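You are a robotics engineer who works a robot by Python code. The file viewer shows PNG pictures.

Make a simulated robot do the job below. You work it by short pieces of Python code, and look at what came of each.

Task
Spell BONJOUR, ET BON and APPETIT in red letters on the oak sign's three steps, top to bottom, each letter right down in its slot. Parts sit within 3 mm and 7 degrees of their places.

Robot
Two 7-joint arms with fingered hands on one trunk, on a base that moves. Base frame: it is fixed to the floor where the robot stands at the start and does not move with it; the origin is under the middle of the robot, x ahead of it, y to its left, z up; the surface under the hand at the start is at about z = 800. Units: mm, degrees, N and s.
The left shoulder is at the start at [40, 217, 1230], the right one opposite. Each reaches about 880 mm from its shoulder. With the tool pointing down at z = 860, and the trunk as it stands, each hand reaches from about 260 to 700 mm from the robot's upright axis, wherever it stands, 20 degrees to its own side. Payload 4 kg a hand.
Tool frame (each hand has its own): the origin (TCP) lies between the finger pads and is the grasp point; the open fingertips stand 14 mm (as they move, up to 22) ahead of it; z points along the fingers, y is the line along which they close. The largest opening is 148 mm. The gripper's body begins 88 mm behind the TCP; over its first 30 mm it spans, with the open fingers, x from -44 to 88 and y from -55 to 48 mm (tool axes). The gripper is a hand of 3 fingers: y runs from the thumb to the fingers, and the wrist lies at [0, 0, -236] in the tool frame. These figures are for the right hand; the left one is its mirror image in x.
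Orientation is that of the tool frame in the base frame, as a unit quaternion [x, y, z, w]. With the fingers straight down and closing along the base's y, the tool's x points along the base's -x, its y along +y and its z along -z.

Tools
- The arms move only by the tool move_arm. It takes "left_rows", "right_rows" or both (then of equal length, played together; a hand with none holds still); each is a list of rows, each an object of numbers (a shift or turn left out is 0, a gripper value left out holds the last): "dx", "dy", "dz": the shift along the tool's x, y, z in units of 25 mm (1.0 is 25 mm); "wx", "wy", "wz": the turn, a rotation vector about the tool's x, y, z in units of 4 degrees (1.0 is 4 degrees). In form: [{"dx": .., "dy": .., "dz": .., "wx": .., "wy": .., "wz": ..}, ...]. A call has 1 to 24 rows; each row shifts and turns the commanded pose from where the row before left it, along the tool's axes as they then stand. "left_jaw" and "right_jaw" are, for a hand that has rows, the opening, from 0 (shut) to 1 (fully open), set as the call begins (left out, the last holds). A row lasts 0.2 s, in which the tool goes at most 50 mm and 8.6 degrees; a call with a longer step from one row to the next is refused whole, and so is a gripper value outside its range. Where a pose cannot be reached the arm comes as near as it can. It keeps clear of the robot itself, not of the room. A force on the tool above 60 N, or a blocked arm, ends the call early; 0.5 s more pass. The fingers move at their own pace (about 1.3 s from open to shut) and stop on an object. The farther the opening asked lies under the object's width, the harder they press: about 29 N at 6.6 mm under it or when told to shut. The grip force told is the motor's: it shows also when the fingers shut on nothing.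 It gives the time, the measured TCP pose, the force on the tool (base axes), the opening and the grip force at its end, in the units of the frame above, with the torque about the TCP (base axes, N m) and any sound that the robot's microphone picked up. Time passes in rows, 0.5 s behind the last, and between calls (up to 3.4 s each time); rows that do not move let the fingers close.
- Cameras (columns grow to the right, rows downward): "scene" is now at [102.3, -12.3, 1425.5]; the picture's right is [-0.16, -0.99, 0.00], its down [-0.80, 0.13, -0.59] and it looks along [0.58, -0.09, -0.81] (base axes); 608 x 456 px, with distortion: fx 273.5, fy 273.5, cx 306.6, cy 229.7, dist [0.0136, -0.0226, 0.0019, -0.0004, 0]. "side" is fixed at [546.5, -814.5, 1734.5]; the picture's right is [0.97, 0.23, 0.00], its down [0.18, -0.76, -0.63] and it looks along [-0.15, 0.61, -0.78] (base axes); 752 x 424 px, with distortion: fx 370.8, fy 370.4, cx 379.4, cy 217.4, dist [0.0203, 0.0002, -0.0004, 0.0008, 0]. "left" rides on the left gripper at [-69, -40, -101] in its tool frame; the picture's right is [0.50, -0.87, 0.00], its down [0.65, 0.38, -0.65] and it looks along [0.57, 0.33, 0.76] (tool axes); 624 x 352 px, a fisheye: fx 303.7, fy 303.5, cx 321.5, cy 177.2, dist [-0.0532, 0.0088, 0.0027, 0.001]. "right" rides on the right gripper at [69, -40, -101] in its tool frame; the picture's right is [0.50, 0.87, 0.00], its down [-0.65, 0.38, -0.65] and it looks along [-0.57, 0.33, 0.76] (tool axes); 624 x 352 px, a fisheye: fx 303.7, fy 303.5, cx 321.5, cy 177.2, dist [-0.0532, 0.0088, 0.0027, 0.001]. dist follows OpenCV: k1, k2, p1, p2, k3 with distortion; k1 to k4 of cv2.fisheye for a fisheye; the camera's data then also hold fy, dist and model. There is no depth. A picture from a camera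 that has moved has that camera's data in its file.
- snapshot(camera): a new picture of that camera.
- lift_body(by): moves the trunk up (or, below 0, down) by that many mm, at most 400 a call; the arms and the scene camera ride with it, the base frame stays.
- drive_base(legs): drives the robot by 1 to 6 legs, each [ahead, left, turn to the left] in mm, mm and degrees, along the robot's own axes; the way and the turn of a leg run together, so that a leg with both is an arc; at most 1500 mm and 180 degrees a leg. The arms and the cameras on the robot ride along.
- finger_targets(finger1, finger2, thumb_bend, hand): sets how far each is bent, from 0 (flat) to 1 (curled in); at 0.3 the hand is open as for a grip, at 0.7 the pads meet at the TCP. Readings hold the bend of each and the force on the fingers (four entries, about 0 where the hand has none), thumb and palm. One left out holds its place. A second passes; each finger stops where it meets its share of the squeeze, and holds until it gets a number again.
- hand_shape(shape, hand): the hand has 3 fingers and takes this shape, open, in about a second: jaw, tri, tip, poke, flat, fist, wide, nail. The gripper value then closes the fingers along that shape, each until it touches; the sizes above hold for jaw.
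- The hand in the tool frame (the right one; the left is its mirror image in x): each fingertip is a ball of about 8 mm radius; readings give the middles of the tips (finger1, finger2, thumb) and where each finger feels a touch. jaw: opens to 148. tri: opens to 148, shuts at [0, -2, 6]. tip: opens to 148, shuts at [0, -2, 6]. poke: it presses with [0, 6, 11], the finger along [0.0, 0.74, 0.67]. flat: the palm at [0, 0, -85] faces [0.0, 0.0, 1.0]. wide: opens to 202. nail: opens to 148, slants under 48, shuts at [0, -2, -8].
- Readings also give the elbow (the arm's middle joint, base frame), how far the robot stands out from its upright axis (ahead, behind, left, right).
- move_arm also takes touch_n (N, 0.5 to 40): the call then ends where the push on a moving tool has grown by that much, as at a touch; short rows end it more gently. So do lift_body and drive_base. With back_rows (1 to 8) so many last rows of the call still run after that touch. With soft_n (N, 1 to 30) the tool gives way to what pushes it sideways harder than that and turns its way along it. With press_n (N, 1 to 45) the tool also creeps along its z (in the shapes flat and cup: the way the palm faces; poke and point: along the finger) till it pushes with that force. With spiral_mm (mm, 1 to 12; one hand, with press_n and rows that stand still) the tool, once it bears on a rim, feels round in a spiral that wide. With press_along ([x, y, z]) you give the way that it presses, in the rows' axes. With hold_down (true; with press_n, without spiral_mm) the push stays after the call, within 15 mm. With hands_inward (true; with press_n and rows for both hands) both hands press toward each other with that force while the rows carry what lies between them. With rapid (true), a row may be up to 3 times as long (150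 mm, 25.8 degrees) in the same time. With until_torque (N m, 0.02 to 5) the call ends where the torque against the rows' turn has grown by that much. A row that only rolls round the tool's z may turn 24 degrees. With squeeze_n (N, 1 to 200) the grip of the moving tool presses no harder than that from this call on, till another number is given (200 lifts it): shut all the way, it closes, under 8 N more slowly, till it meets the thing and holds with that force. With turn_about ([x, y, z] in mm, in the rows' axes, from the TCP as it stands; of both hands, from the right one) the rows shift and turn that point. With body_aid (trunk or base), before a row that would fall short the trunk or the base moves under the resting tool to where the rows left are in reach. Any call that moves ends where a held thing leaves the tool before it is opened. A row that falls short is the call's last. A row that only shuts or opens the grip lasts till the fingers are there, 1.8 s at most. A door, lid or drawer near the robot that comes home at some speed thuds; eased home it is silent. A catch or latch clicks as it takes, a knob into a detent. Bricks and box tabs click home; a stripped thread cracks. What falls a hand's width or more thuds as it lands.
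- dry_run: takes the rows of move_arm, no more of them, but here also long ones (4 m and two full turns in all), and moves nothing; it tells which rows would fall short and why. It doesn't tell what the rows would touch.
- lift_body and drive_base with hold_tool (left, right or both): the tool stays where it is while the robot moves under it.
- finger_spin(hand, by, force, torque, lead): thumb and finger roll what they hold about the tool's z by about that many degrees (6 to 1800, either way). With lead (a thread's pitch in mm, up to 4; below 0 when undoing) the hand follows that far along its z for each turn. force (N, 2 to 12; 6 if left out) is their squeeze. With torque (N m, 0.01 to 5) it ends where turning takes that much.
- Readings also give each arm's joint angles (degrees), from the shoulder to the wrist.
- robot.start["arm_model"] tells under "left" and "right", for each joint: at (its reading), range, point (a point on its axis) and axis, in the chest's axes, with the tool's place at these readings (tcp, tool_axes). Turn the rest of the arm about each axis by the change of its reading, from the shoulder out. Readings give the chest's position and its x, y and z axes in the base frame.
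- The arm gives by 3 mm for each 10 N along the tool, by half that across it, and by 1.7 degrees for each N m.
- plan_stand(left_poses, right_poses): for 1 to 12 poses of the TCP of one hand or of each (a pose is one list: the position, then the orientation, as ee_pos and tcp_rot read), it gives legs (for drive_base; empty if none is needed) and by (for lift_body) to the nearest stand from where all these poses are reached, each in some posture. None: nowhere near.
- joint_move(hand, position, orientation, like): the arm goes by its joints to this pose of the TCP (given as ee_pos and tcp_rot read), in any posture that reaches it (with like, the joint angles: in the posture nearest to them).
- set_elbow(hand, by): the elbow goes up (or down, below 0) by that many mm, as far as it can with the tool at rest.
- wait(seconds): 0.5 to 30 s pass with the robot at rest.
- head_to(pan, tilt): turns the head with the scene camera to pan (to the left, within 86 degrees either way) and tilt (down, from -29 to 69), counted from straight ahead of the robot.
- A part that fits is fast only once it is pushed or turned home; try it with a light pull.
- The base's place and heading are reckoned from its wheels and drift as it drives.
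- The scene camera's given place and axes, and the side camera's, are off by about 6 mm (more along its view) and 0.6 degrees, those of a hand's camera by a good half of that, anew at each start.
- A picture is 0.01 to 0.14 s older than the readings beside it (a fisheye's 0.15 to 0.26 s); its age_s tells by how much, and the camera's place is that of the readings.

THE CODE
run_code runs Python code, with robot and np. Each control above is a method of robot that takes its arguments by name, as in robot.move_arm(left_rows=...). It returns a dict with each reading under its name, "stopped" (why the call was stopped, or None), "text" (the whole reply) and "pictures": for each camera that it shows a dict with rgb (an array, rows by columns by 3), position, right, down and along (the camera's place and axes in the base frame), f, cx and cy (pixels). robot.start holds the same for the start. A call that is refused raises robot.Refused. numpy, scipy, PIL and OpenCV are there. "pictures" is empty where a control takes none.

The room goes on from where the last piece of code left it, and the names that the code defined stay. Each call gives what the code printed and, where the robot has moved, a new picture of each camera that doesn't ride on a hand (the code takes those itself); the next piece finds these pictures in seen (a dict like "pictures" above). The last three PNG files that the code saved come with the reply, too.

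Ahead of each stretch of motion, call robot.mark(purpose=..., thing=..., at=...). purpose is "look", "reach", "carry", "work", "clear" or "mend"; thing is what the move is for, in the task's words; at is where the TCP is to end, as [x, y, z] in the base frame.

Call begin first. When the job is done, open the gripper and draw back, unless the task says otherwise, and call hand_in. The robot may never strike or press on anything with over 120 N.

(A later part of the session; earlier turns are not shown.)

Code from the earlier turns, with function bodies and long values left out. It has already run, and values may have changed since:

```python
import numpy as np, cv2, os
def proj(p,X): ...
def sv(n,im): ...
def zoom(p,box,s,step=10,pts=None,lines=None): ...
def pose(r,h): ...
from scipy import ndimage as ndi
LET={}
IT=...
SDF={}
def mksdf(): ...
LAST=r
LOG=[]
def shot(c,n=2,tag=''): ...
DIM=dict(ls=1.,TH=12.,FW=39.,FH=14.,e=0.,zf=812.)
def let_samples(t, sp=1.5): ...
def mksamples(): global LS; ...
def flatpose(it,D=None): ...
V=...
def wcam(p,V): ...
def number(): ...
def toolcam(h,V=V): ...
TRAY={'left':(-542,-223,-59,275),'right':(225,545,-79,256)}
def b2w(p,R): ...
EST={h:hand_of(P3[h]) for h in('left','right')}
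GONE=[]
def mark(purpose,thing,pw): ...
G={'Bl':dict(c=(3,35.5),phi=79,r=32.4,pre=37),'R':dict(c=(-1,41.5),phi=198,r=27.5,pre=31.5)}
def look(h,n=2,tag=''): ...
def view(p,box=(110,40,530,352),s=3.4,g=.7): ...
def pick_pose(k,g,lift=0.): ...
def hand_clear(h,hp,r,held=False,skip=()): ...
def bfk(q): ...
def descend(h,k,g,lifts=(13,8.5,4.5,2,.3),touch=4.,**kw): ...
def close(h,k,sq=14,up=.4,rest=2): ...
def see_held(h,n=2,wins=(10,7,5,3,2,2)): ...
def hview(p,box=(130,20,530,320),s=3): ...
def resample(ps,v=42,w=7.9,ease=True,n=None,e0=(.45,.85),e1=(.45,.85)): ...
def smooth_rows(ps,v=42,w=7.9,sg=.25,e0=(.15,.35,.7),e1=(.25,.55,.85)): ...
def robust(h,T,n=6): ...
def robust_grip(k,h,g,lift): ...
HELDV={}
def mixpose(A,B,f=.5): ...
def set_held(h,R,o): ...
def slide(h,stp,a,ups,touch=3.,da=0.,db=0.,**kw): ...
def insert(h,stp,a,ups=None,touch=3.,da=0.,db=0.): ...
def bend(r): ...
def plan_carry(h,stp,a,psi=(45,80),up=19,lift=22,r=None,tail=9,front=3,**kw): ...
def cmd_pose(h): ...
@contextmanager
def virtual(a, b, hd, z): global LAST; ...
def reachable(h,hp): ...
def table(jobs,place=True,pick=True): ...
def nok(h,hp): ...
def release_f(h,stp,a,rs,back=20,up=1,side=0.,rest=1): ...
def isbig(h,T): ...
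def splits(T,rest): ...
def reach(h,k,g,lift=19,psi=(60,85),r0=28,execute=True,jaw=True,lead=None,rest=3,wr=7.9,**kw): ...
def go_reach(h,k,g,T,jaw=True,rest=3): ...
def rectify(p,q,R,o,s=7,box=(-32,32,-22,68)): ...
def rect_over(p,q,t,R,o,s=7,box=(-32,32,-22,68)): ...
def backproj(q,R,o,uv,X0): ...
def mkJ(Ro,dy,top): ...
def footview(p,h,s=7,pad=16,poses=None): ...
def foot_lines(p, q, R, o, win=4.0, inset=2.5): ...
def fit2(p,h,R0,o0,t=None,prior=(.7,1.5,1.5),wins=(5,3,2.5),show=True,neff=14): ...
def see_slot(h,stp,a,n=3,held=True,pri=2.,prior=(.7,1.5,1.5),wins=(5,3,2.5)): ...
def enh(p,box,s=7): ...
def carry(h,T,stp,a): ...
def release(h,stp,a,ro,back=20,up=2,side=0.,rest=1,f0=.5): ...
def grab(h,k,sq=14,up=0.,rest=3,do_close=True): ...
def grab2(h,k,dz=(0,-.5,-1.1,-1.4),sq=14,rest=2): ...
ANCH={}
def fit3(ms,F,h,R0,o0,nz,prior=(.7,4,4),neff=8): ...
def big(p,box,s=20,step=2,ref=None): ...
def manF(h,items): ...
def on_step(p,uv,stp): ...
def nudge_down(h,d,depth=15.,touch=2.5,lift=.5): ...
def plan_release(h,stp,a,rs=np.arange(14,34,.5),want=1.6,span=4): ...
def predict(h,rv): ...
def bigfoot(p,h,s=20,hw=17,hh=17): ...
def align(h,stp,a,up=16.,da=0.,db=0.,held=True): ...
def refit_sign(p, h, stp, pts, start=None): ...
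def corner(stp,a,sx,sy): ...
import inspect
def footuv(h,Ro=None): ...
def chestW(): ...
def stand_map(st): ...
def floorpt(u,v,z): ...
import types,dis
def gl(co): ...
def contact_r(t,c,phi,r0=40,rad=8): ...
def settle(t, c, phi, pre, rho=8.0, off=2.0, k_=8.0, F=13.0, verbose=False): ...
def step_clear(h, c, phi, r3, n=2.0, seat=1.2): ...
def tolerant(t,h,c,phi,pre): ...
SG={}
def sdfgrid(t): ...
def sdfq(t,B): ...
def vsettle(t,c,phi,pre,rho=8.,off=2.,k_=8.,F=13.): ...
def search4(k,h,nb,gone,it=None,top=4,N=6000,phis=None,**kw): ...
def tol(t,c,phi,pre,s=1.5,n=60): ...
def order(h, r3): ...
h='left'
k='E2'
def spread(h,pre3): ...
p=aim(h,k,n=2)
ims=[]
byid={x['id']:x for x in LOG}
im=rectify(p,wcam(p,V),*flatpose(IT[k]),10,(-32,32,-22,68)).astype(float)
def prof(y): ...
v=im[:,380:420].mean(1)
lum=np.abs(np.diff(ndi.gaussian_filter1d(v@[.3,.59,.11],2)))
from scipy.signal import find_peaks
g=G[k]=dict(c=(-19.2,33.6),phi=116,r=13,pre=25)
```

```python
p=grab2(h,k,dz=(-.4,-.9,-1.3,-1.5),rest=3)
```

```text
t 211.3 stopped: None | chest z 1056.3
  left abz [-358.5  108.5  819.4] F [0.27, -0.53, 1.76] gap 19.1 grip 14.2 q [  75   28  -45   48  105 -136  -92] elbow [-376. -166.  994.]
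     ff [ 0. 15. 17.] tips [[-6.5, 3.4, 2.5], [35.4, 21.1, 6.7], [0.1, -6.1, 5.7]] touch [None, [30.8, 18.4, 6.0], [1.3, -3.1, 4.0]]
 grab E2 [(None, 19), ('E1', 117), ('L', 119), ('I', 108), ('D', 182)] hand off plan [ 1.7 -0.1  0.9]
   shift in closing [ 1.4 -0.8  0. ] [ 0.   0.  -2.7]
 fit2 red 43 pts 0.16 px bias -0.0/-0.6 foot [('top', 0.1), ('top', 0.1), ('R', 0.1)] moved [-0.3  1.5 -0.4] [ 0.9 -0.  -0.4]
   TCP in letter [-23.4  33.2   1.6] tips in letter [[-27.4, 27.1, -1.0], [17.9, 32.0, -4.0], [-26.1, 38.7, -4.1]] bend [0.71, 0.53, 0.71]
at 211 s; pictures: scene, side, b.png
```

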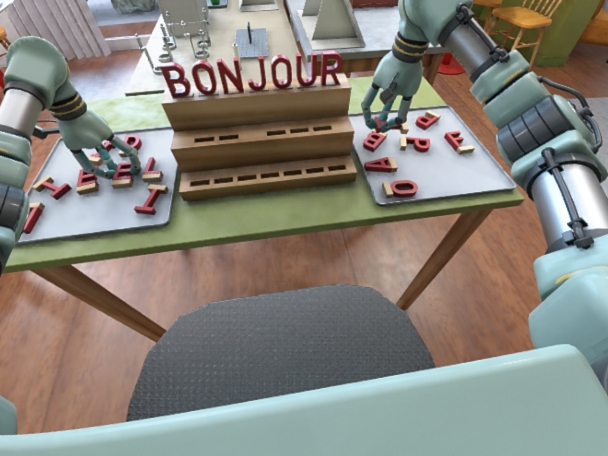

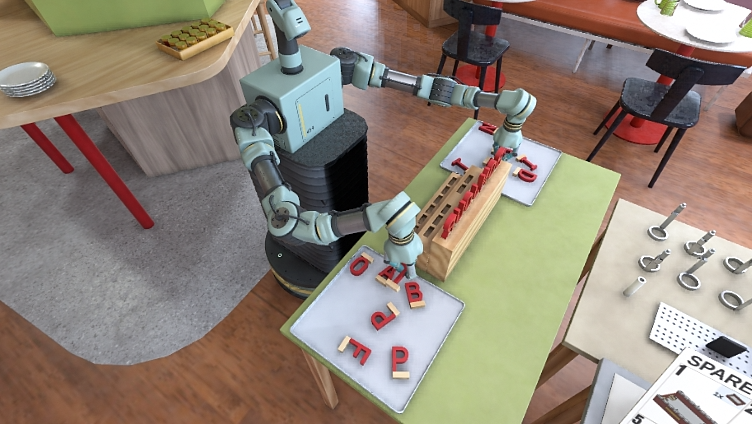

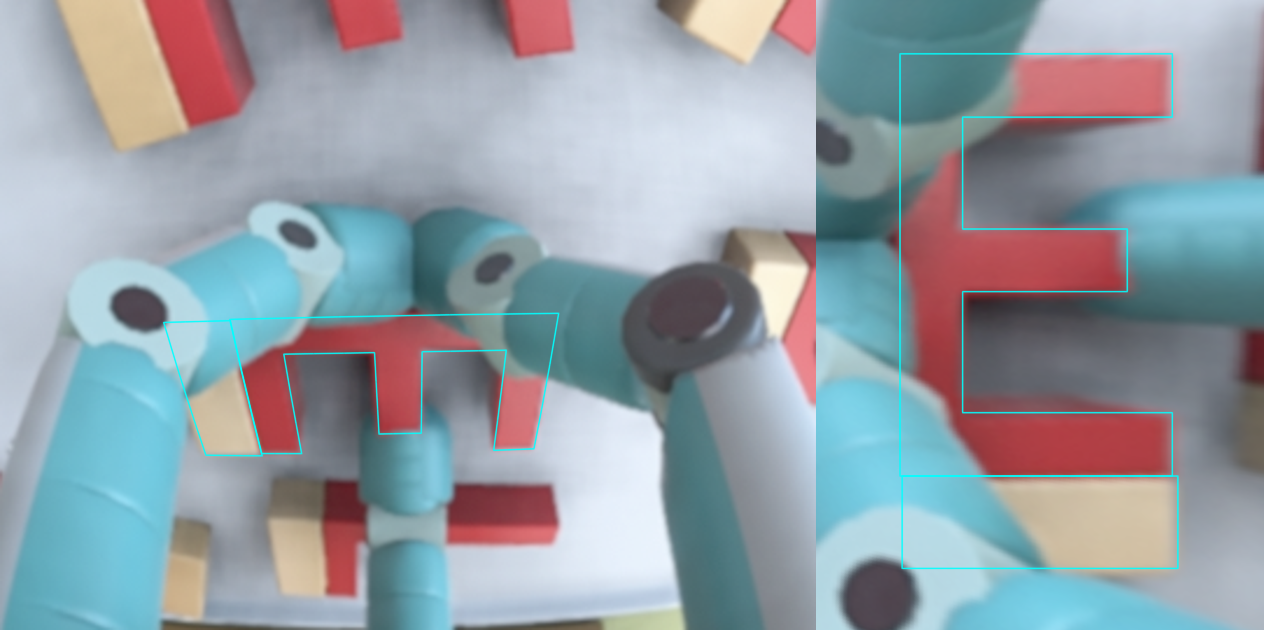

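```python
T=plan_carry(h,1,-2.5,psi=(55,85),up=19)
```

```text
cost 17.6 {'rows': 11.5, 'len': 3.9, 'joints': 2.2} psi 56 extra 0 q [ 45  33 -53 128   7 -92 -61] x [-14 -50  94  -1   0   2  -4  17 -10  -1   0  -1   0   5   3  -1   0   0]
0 [-359  109  825] z [ 0.  0. -1.] [  76   29  -45   48  106 -137  -91] psi 50 arm (116, 57) hand (5.5, 'table') err 0
3 [-335  110  869] z [-0.01  0.24 -0.97] [  72   35  -43   73  105 -133  -79] psi 52 arm (126, 91) hand (25.7, 'L') err 0
6 [-291   92  922] z [-0.    0.61 -0.79] [  64   41  -38  105   91 -123  -69] psi 52 arm (130, 77) hand (42.2, 'sign') err 1
9 [-234   71  968] z [-0.02  0.87 -0.49] [  57   38  -38  126   67 -120  -60] psi 51 arm (117, 89) hand (23.3, 'sign') err 1
12 [-171   72  963] z [ 0.01  0.99 -0.12] [ 47  34 -49 130  22 -99 -63] psi 55 arm (95, 66) hand (19.4, 'sign') err 1
15 [-151   72  948] z [0.03 1.   0.01] [ 44  33 -54 127   5 -90 -61] psi 57 arm (91, 50) hand (5.4, 'sign') err 1
min clearance (5.4, 'sign') rows 16 min margin [93. 52. 93. 14. 56. 25. 81.] max step 16.0
at 211 s; pictures: scene, side
```

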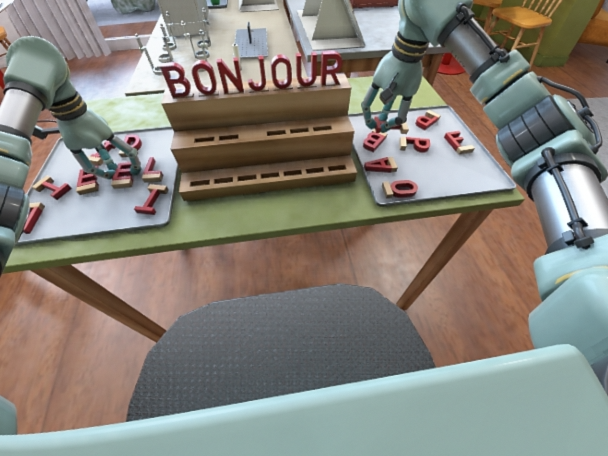

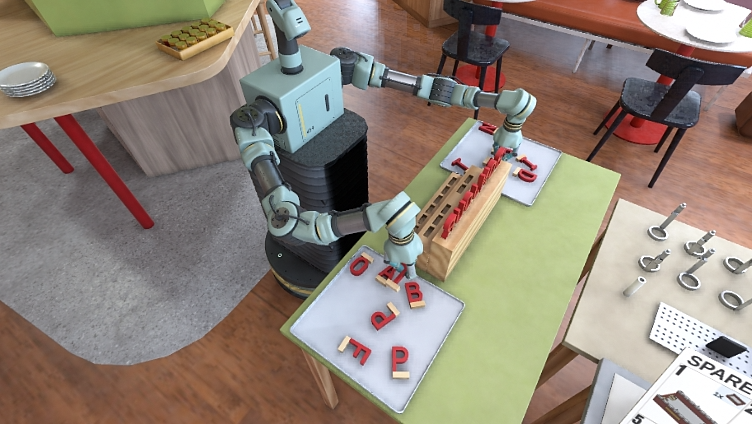

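```python
p=carry(h,T,1,-2.5)
```

```text
t 216.6 stopped: None | chest z 1055.8
  left abz [-151.5   72.6  946.5] F [0.07, 0.22, -0.14] gap 18.9 grip 13.7 q [ 44  33 -54 127   5 -90 -62] elbow [-399. -258.  839.]
     ff [ 0.  13.4 17.1] tips [[-6.5, 3.4, 2.5], [33.8, 21.2, 6.0], [0.1, -6.1, 5.7]] touch [None, [30.4, 19.6, 5.0], [1.5, -3.7, 2.9]]
 fit2 red 40 pts 0.27 px bias 0.3/-0.1 foot [('top', 0.0), ('top', 0.0)] moved [-1.8  0.9 -2.4] [-2.6 -0.7  0.7]
 sign 141 pts 0.08 px pic [-0.5  0.3  1.1 -0.   0.   0.1] sd [0.2 0.5 0.2] off plan [ 0.3 -0.4 -1.9]
    foot bottom vs slot mouth (a,b,z) [-3.1 -1.7  3. ] tilt about a,b,z [-2.   2.5  1. ]
at 217 s; pictures: scene, side, b.png, a.png
```

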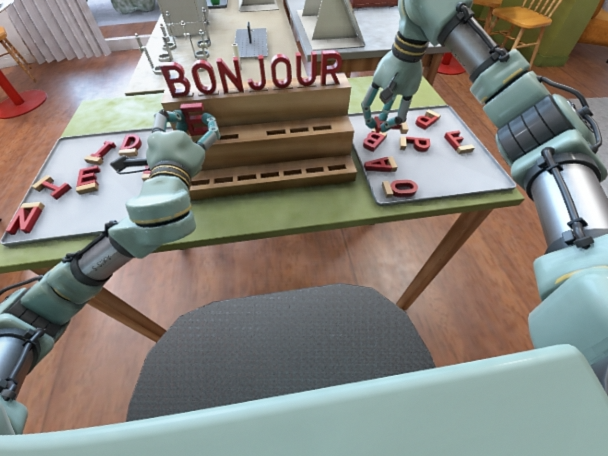

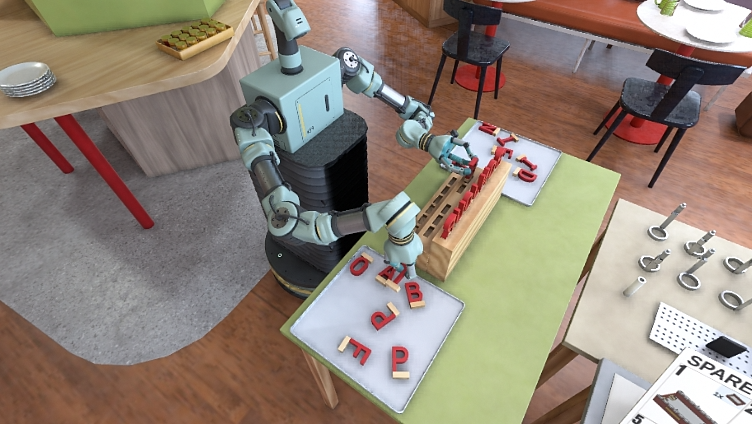

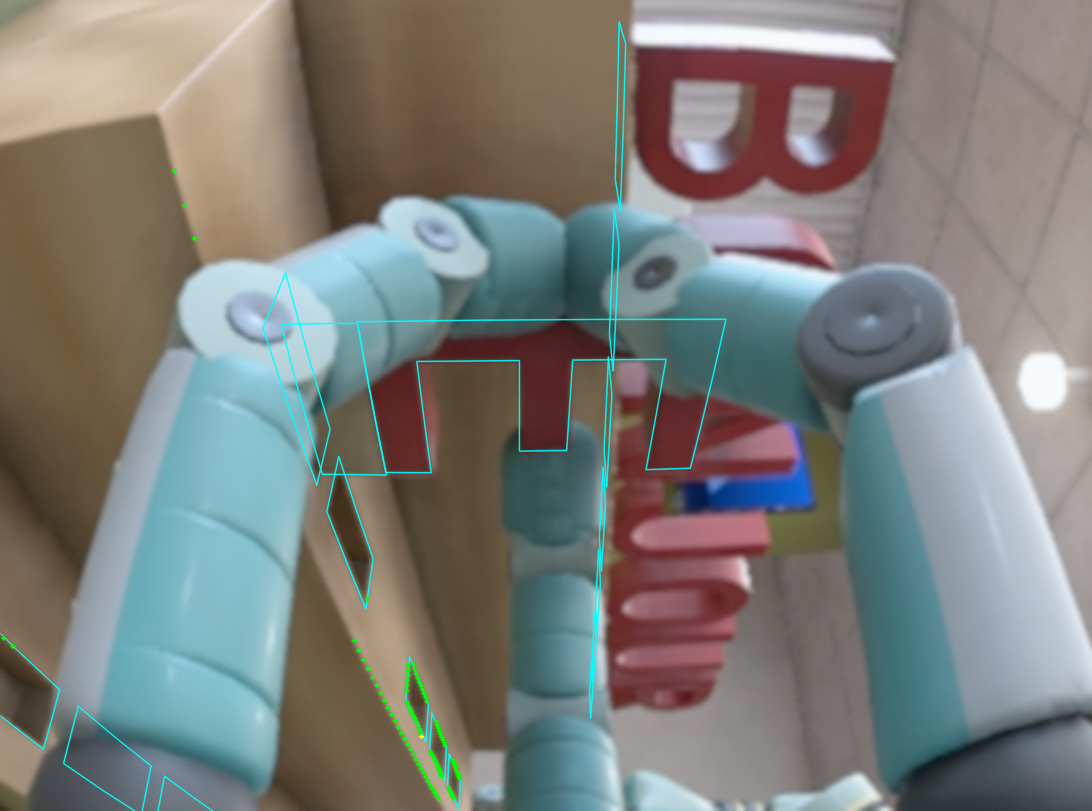

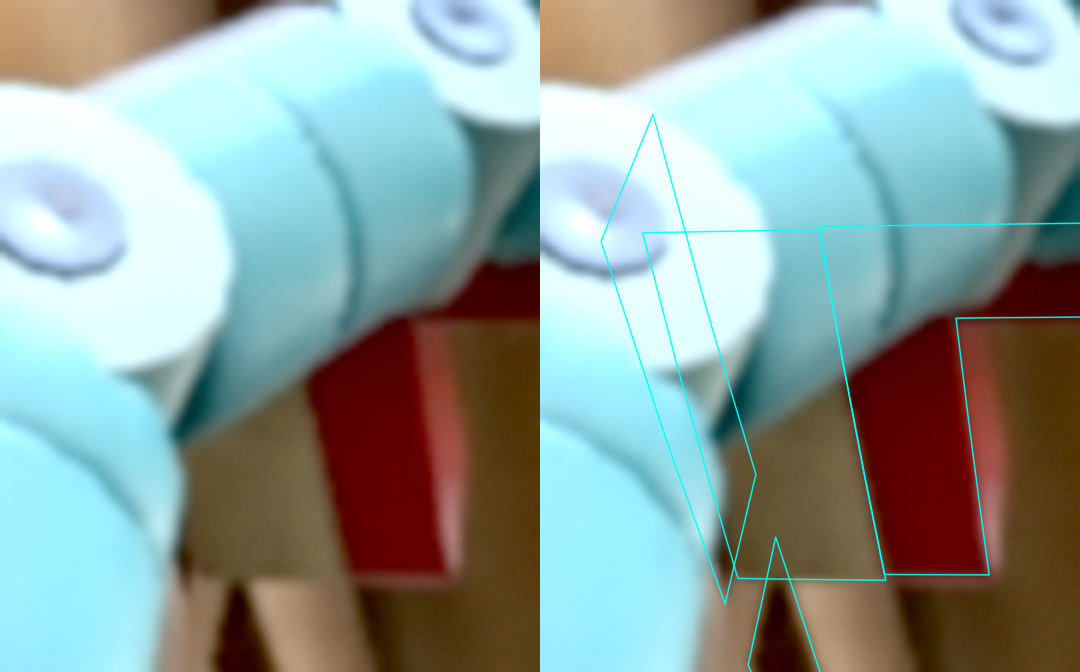

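```python
p=see_slot(h,1,-2.5,n=8,prior=(.6,3,3),wins=(3,2.5,2)); R_,o_=HELDV[h]
print('TCP',(-o_@R_).round(1),'anchor',ANCH[h],'tips',((np.array(LAST[h+'_fingertips'])-o_)@R_).round(1).tolist())
sv('a.png',np.hstack([rect_over(dict(p,rgb=enh(p,(240,170,390,230))),toolcam(h),'E',R_,o_,10),rectify(dict(p,rgb=enh(p,(240,170,390,230))),toolcam(h),R_,o_,10,(-32,32,-22,68))]))
sv('b.png',big(p,(220,150,400,240),8,4,(240,170,390,230)))
```

```text
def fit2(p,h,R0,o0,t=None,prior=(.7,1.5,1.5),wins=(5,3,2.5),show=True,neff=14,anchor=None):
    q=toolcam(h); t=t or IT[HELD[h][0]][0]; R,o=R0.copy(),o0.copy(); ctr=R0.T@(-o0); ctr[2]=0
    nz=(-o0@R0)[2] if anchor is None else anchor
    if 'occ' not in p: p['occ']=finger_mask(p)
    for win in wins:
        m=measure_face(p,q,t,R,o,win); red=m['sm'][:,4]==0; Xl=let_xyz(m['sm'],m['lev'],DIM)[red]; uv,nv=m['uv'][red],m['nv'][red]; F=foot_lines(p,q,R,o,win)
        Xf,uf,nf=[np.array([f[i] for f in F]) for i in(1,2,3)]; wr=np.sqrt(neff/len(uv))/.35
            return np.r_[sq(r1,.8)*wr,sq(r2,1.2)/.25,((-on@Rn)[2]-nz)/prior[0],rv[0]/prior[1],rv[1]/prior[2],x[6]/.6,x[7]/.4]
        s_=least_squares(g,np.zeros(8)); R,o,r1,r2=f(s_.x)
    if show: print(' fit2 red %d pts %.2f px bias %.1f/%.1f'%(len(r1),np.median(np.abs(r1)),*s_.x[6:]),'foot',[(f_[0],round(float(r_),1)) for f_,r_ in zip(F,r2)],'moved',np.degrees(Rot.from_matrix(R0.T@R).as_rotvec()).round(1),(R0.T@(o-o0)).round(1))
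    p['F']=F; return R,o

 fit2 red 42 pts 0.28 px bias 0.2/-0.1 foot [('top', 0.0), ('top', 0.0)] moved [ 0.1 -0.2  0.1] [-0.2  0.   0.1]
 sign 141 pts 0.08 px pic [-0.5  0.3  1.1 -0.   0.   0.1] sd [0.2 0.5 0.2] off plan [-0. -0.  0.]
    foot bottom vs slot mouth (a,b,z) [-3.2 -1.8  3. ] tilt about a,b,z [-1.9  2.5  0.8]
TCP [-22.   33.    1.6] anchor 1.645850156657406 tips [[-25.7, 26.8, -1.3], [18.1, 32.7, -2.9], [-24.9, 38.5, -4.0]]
at 217 s; pictures: a.png, b.png
```

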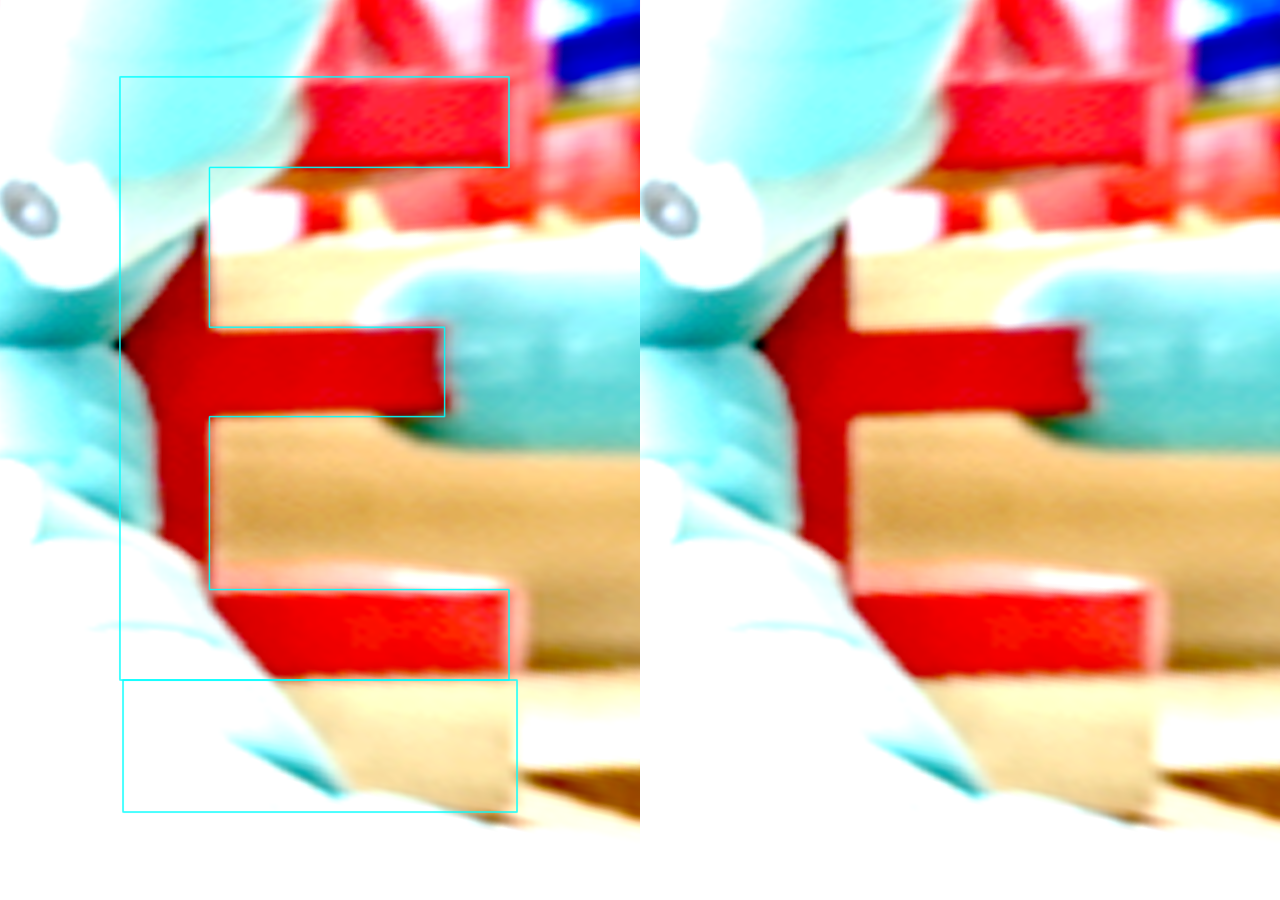

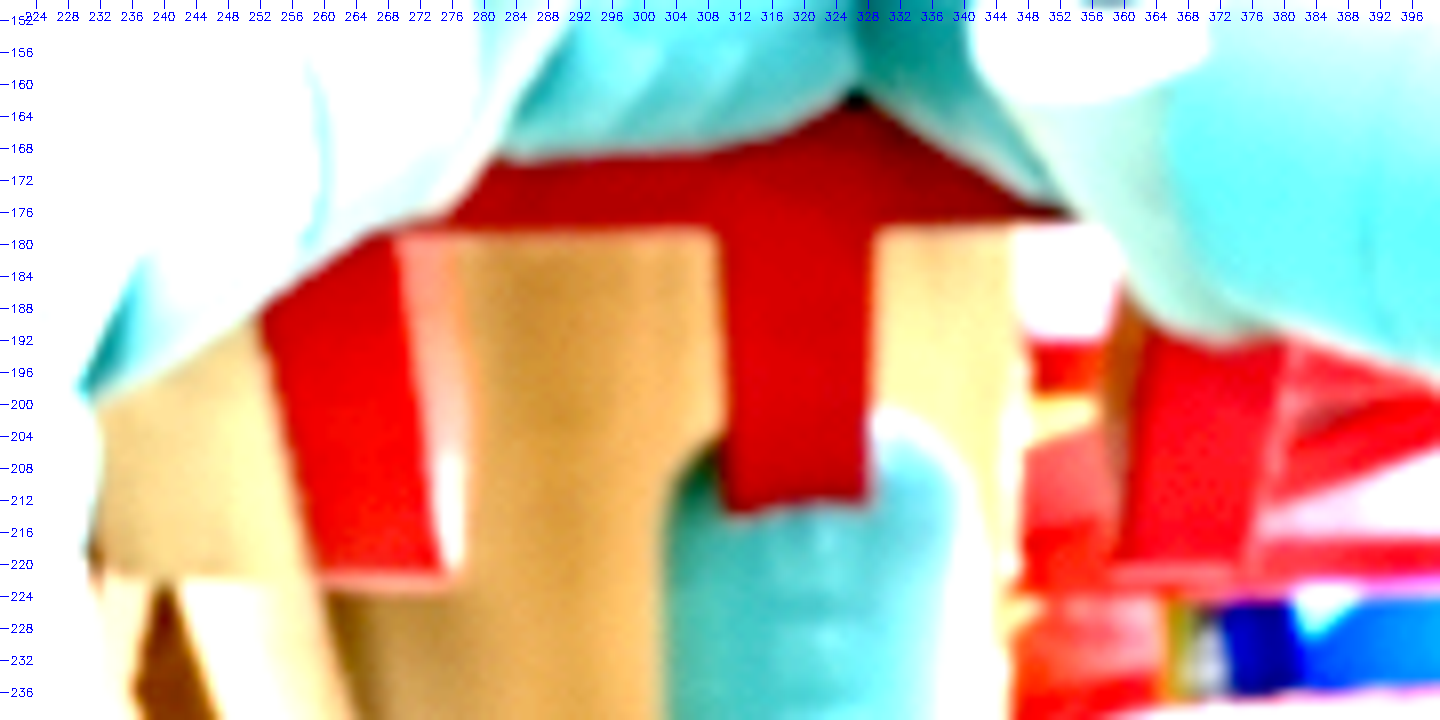

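```python
p=align(h,1,-2.5,up=16.); R_,o_=HELDV[h]
sv('b.png',rect_over(dict(p,rgb=enh(p,(240,170,390,230))),toolcam(h),'E',R_,o_,8))
```

```text
t 218.5 stopped: None | chest z 1055.8
  left abz [-150.4   71.6  946.5] F [0.15, -0.01, -0.2] gap 18.9 grip 14.2 q [ 43  33 -54 126   1 -86 -59] elbow [-401. -265.  834.]
     ff [ 0.  13.6 17.1] tips [[-6.5, 3.4, 2.5], [33.8, 21.2, 6.0], [0.1, -6.1, 5.7]] touch [None, [30.3, 18.4, 4.8], [1.0, -3.4, 3.5]]
 fit2 red 42 pts 0.21 px bias 0.2/-0.1 foot [('top', 0.1), ('top', -0.1)] moved [0.4 0.2 0. ] [ 0.5  0.  -0.2]
 sign 133 pts 0.11 px pic [-0.7  0.4  1.3  0.1  0.  -0. ] sd [0.2 0.5 0.2] off plan [ 0.  -0.8  0.4]
    foot bottom vs slot mouth (a,b,z) [ 0.5 -0.4  3.2] tilt about a,b,z [0.5 0.  0. ]
at 218 s; pictures: scene, side, a.png, b.png
```

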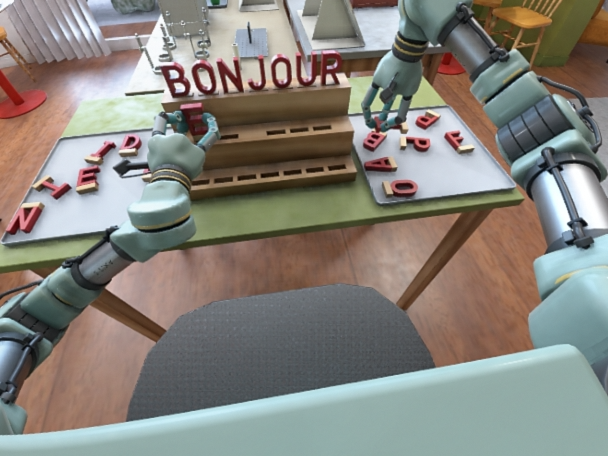

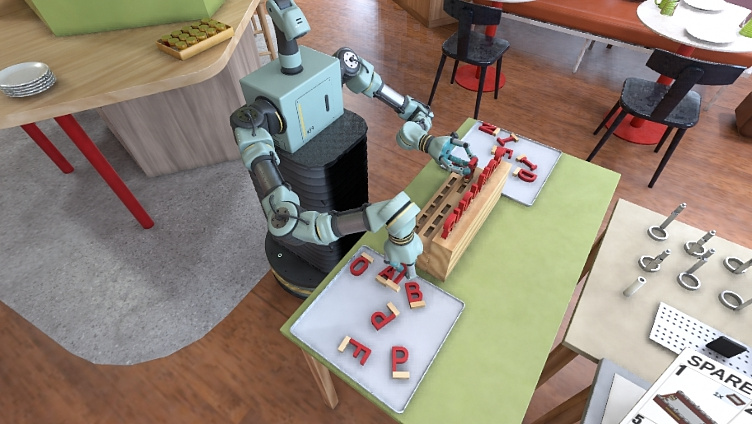

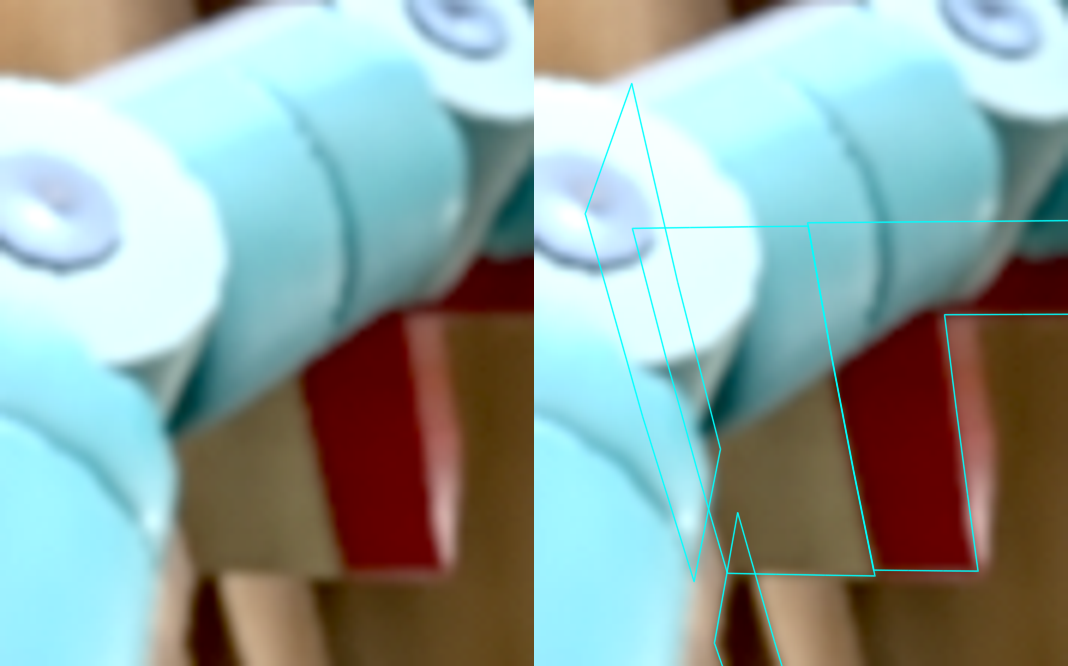

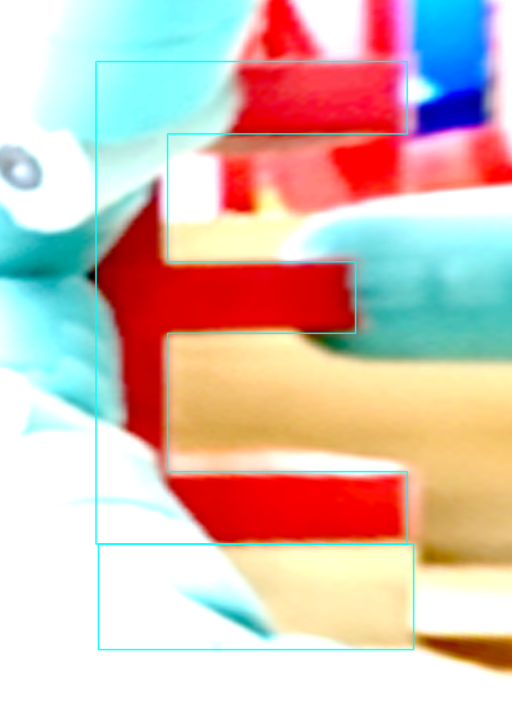

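```python
r=insert(h,1,-2.5,touch=2.5,da=.2,db=.1)
p=look(h,3,'ins'); sv('a.png',big(p,(200,150,400,280),7,4,(215,170,300,260)))
```

```text
t 221.2 stopped: stopped in row 11 (left hand): the force on the tool changed by as much as was asked; the commanded pose now lies on the row's line, as far along as the tool got | chest z 1055.8
  left abz [-148.7   74.5  933.5] F [0.4, -0.3, 0.0] gap 18.9 grip 14.2 q [ 42  33 -54 125  -1 -85 -58] elbow [-400. -270.  830.]
     ff [ 0.  13.5 17.1] tips [[-6.5, 3.4, 2.5], [34.5, 20.6, 6.2], [0.1, -6.1, 5.7]] touch [None, [30.9, 19.2, 5.0], [0.8, -3.5, 4.9]]
!! left stopped in row 11 (left hand): the force on the tool changed by as much as was asked; the commanded pose now lies on the row's line, as far along as the tool got off by [1.15 2.21 7.84]
   went down 13.0 -> foot bottom at -9.8
at 221 s; pictures: scene, side, a.png
```

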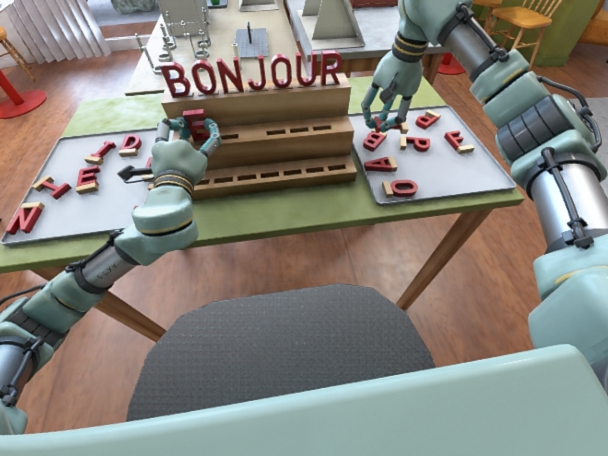

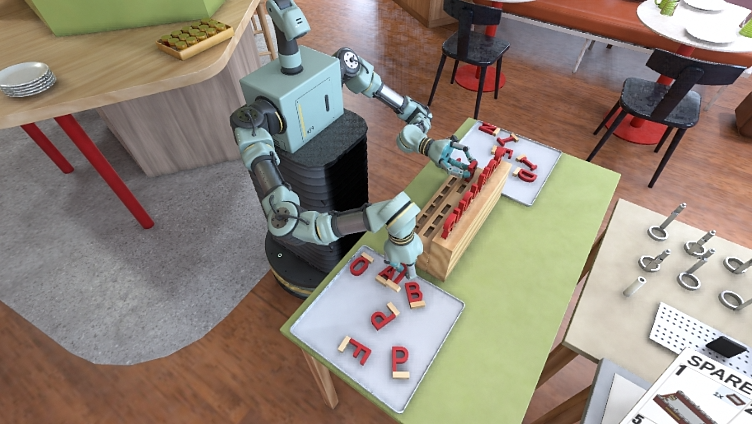

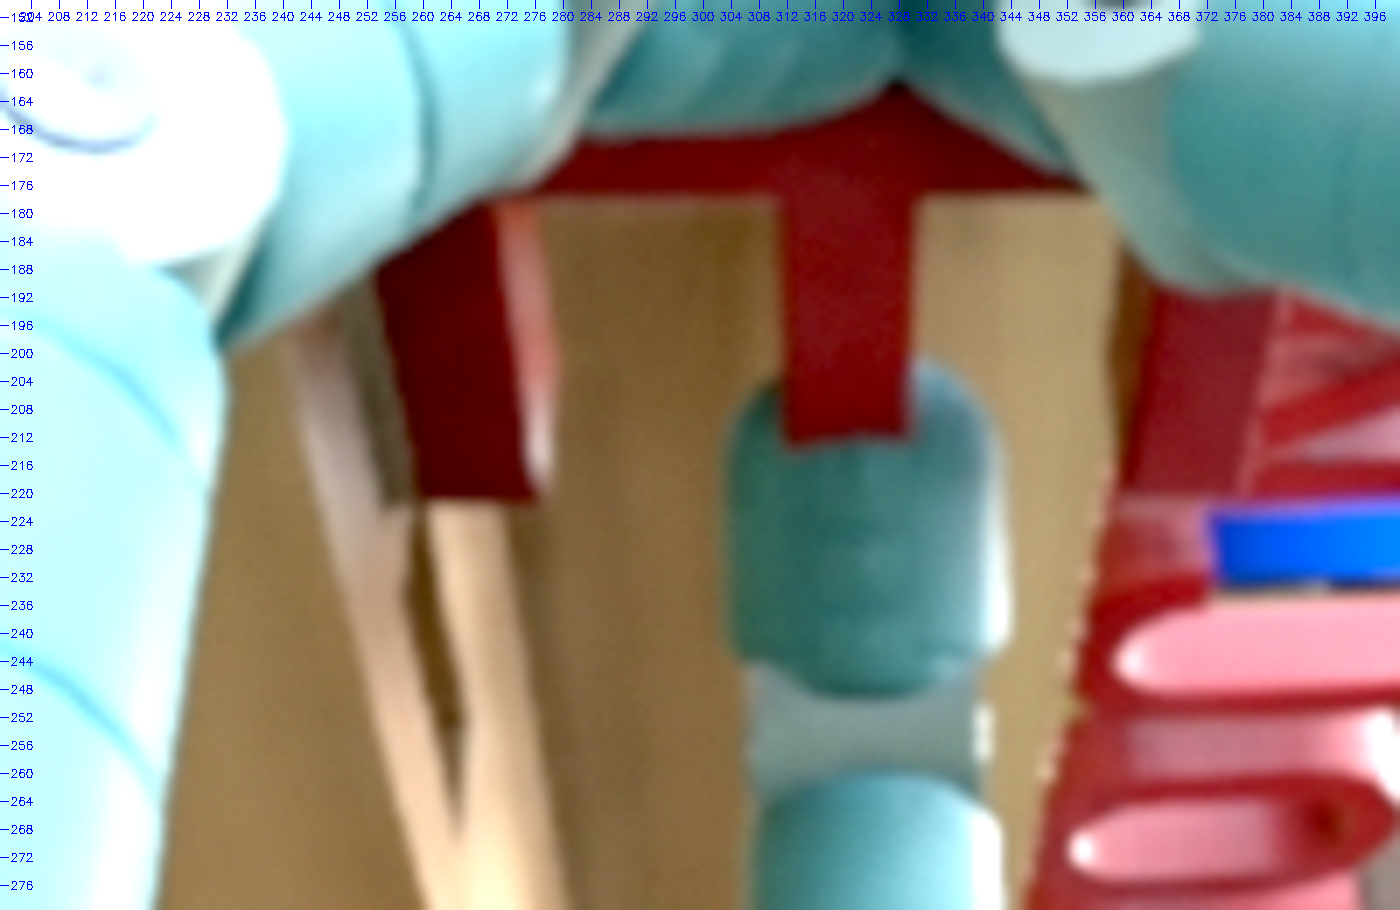

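```python
p=see_slot(h,1,-2.5,n=6,prior=(.6,3,3),wins=(3,2.5,2)); R_,o_=HELDV[h]; print('TCP',(-o_@R_).round(1))
tr=np.linalg.norm(np.array(LAST[h+'_fingertips'])[:,:2],axis=1); print(hand_clear(h,EST[h],tr), cmd_pose(h)[0].round(1), b2w(*pose(LAST,h))[0].round(1),EST[h][0].round(1))
print(LAST['text'][:400])
sv('a.png',view(p,(150,100,400,330),4))
```

```text
fit2 red 47 pts 0.44 px bias 0.4/0.2 foot [('top', -0.2), ('top', 0.1)] moved [-0.7  0.9 -0.6] [ 0.7  0.6 -0.3]
 sign 141 pts 0.14 px pic [-1.   0.6 -0.5 -0.1 -0.   0. ] sd [0.2 0.4 0.1] off plan [-1.2 -2.2 -2.9]
    foot bottom vs slot mouth (a,b,z) [  0.9   0.2 -10.6] tilt about a,b,z [-0.7  0.2  0.9]
TCP [-23.7  32.1   1.9]
(3.0, 'sign') [-150.5   73.5  932. ] [-148.7   74.5  933.5] [-149.9   72.3  930.6]
t: 221.2
left_ee_pos: [636.8, 85.1, 933.5]
left_tcp_rot: [0.523, -0.459, 0.687, -0.209]
left_wrist_force: [0.4, -0.3, 0.0]
left_torque: [-0.02, -0.02, 0.02]
left_finger_gap: 18.9
left_gripper_force: 14.2
left_shape: jaw
left_bend: [0.71, 0.53, 0.7]
left_finger forces: [0.0, 13.5, 0.1, 0.0, 17.1, 0.1]
left_fingertips: [[-6.5, 3.4, 2.5], [34.5, 20.6, 6.2], [0.1, -6.1, 5.7]]
left_touch: [-, [30.9, 19
at 221 s; pictures: scene, side, a.png
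```

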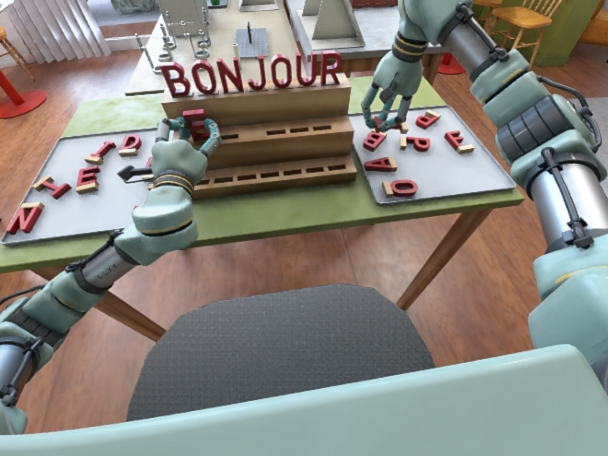

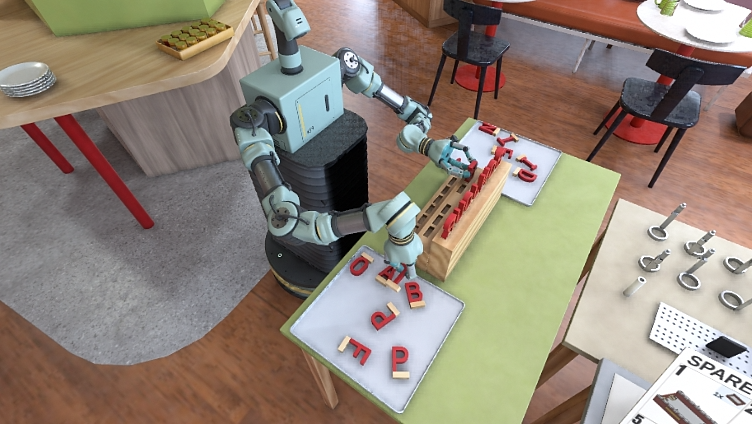

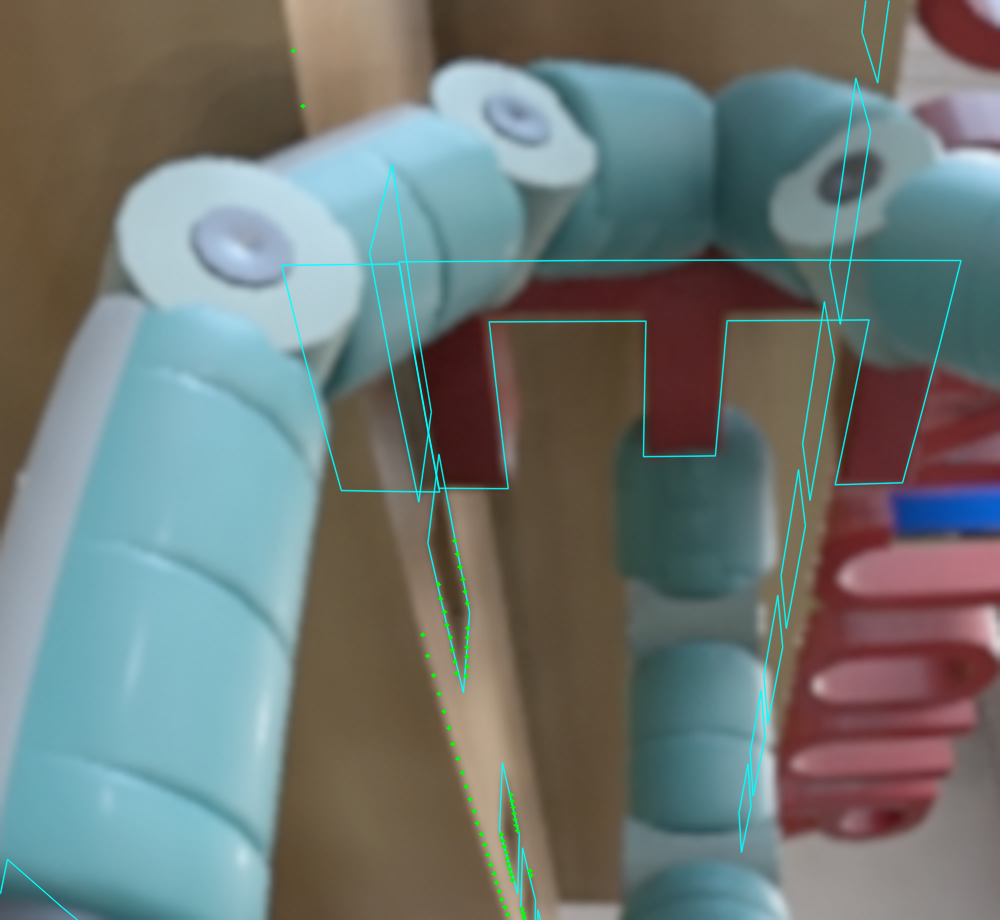

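```python
r=release_f(h,1,-2.5,[8,49,10],back=22,up=2,side=-2.5,rest=3)
p=look(h,3,'after E2'); sv('a.png',view(p,(150,30,450,330),3.3))
```

```text
t 222.7 stopped: None | chest z 1055.8
  left abz [-148.9   74.4  933.5] F [0.08, 0.08, 0.28] gap 1.4 grip 0.3 q [ 42  33 -54 125  -1 -84 -58] elbow [-400. -270.  830.]
     ff [0.4 0.  0. ] tips [[-6.8, 4.1, 5.7], [41.9, 26.3, 6.8], [0.5, -11.2, 5.4]] touch [[-1.7, 8.1, 5.6], None, None]
t 224.5 stopped: None | chest z 1055.8
  left abz [-152.9   52.1  934.6] F [-0.31, -0.08, -0.11] gap 2.4 grip 0.1 q [ 40  34 -54 130   0 -88 -59] elbow [-404. -279.  825.]
     ff [0.  0.1 0.1] tips [[-6.8, 4.1, 5.7], [43.7, 25.1, 5.1], [-0.2, -11.8, 5.8]] touch None
at 224 s; pictures: scene, side, a.png
```

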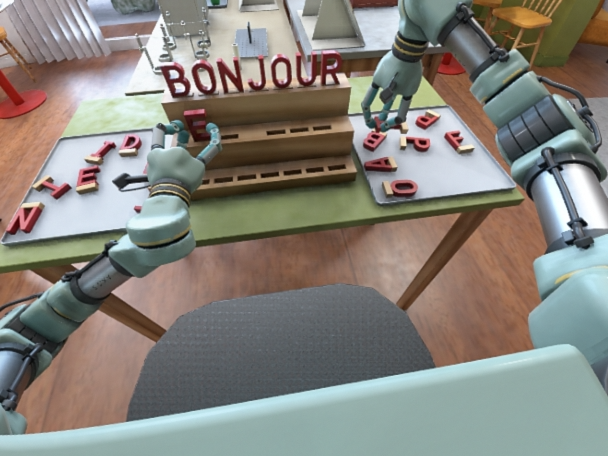

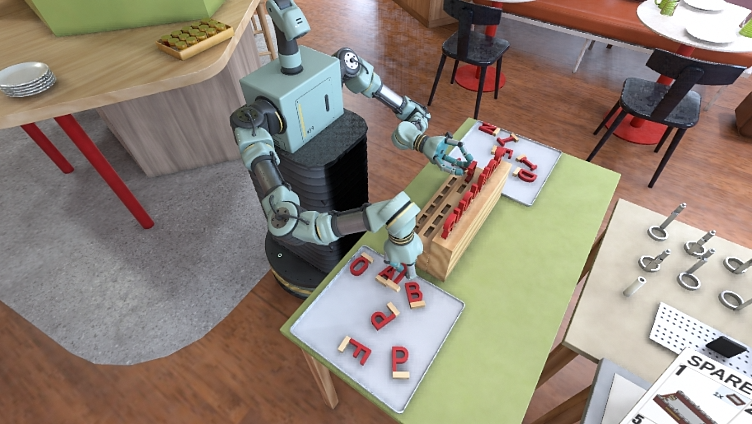

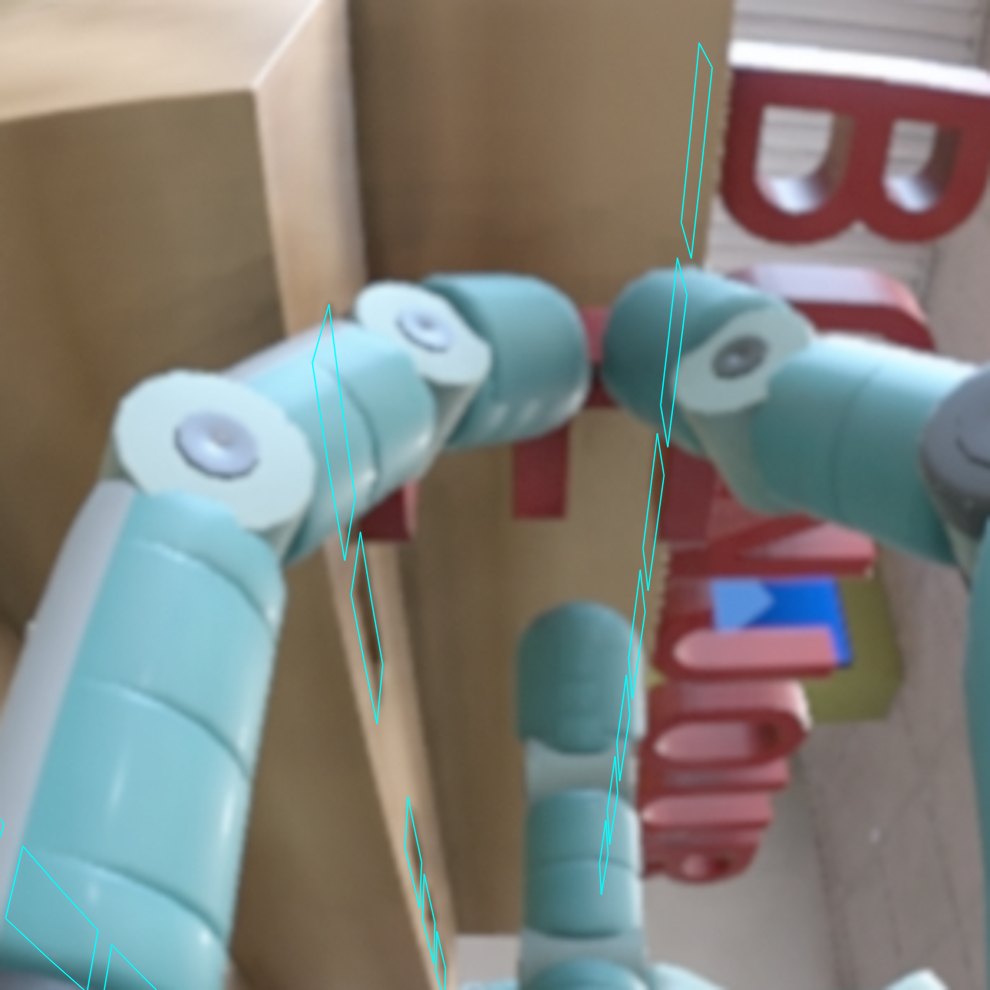

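```python
print(TRAY, IT['Nl'], IT['T2'])
pS=shot('scene',4,'n'); pS['gone']=list(GONE); number()
sv('a.png',zoom(pS,(0,160,110,260),10,0))
ims=[]
for x in LOG:
    if x['cam']=='left' and 'tcp' in x:
        R_,o_=flatpose(IT['Nl']); qq=wcam(x,V); cpos=o_+R_@[0,25,0]; uv=proj(qq,cpos[None])[0]; dd=np.linalg.norm(cpos-qq['position'])
        if dd<330 and 20<uv[0]<604 and 20<uv[1]<332: print(x['id'],round(dd),uv.round(),((qq['position']-cpos)@R_).round())
```

```text
{'left': (-545, -223, -59, 275), 'right': (225, 545, -79, 256)} ('N', -517.1354830423329, 22.190704427089642, 177.60997184300933) ('T', -516.356778372349, 97.71323872700775, -122.78960946601181)
12 259 [52. 80.] [  74. -193.  157.]
60 155 [182. 141.] [-42. -93. 116.]
61 146 [173. 161.] [-44. -95. 102.]
62 143 [173. 163.] [-43. -93. 100.]
at 224 s; pictures: a.png
```

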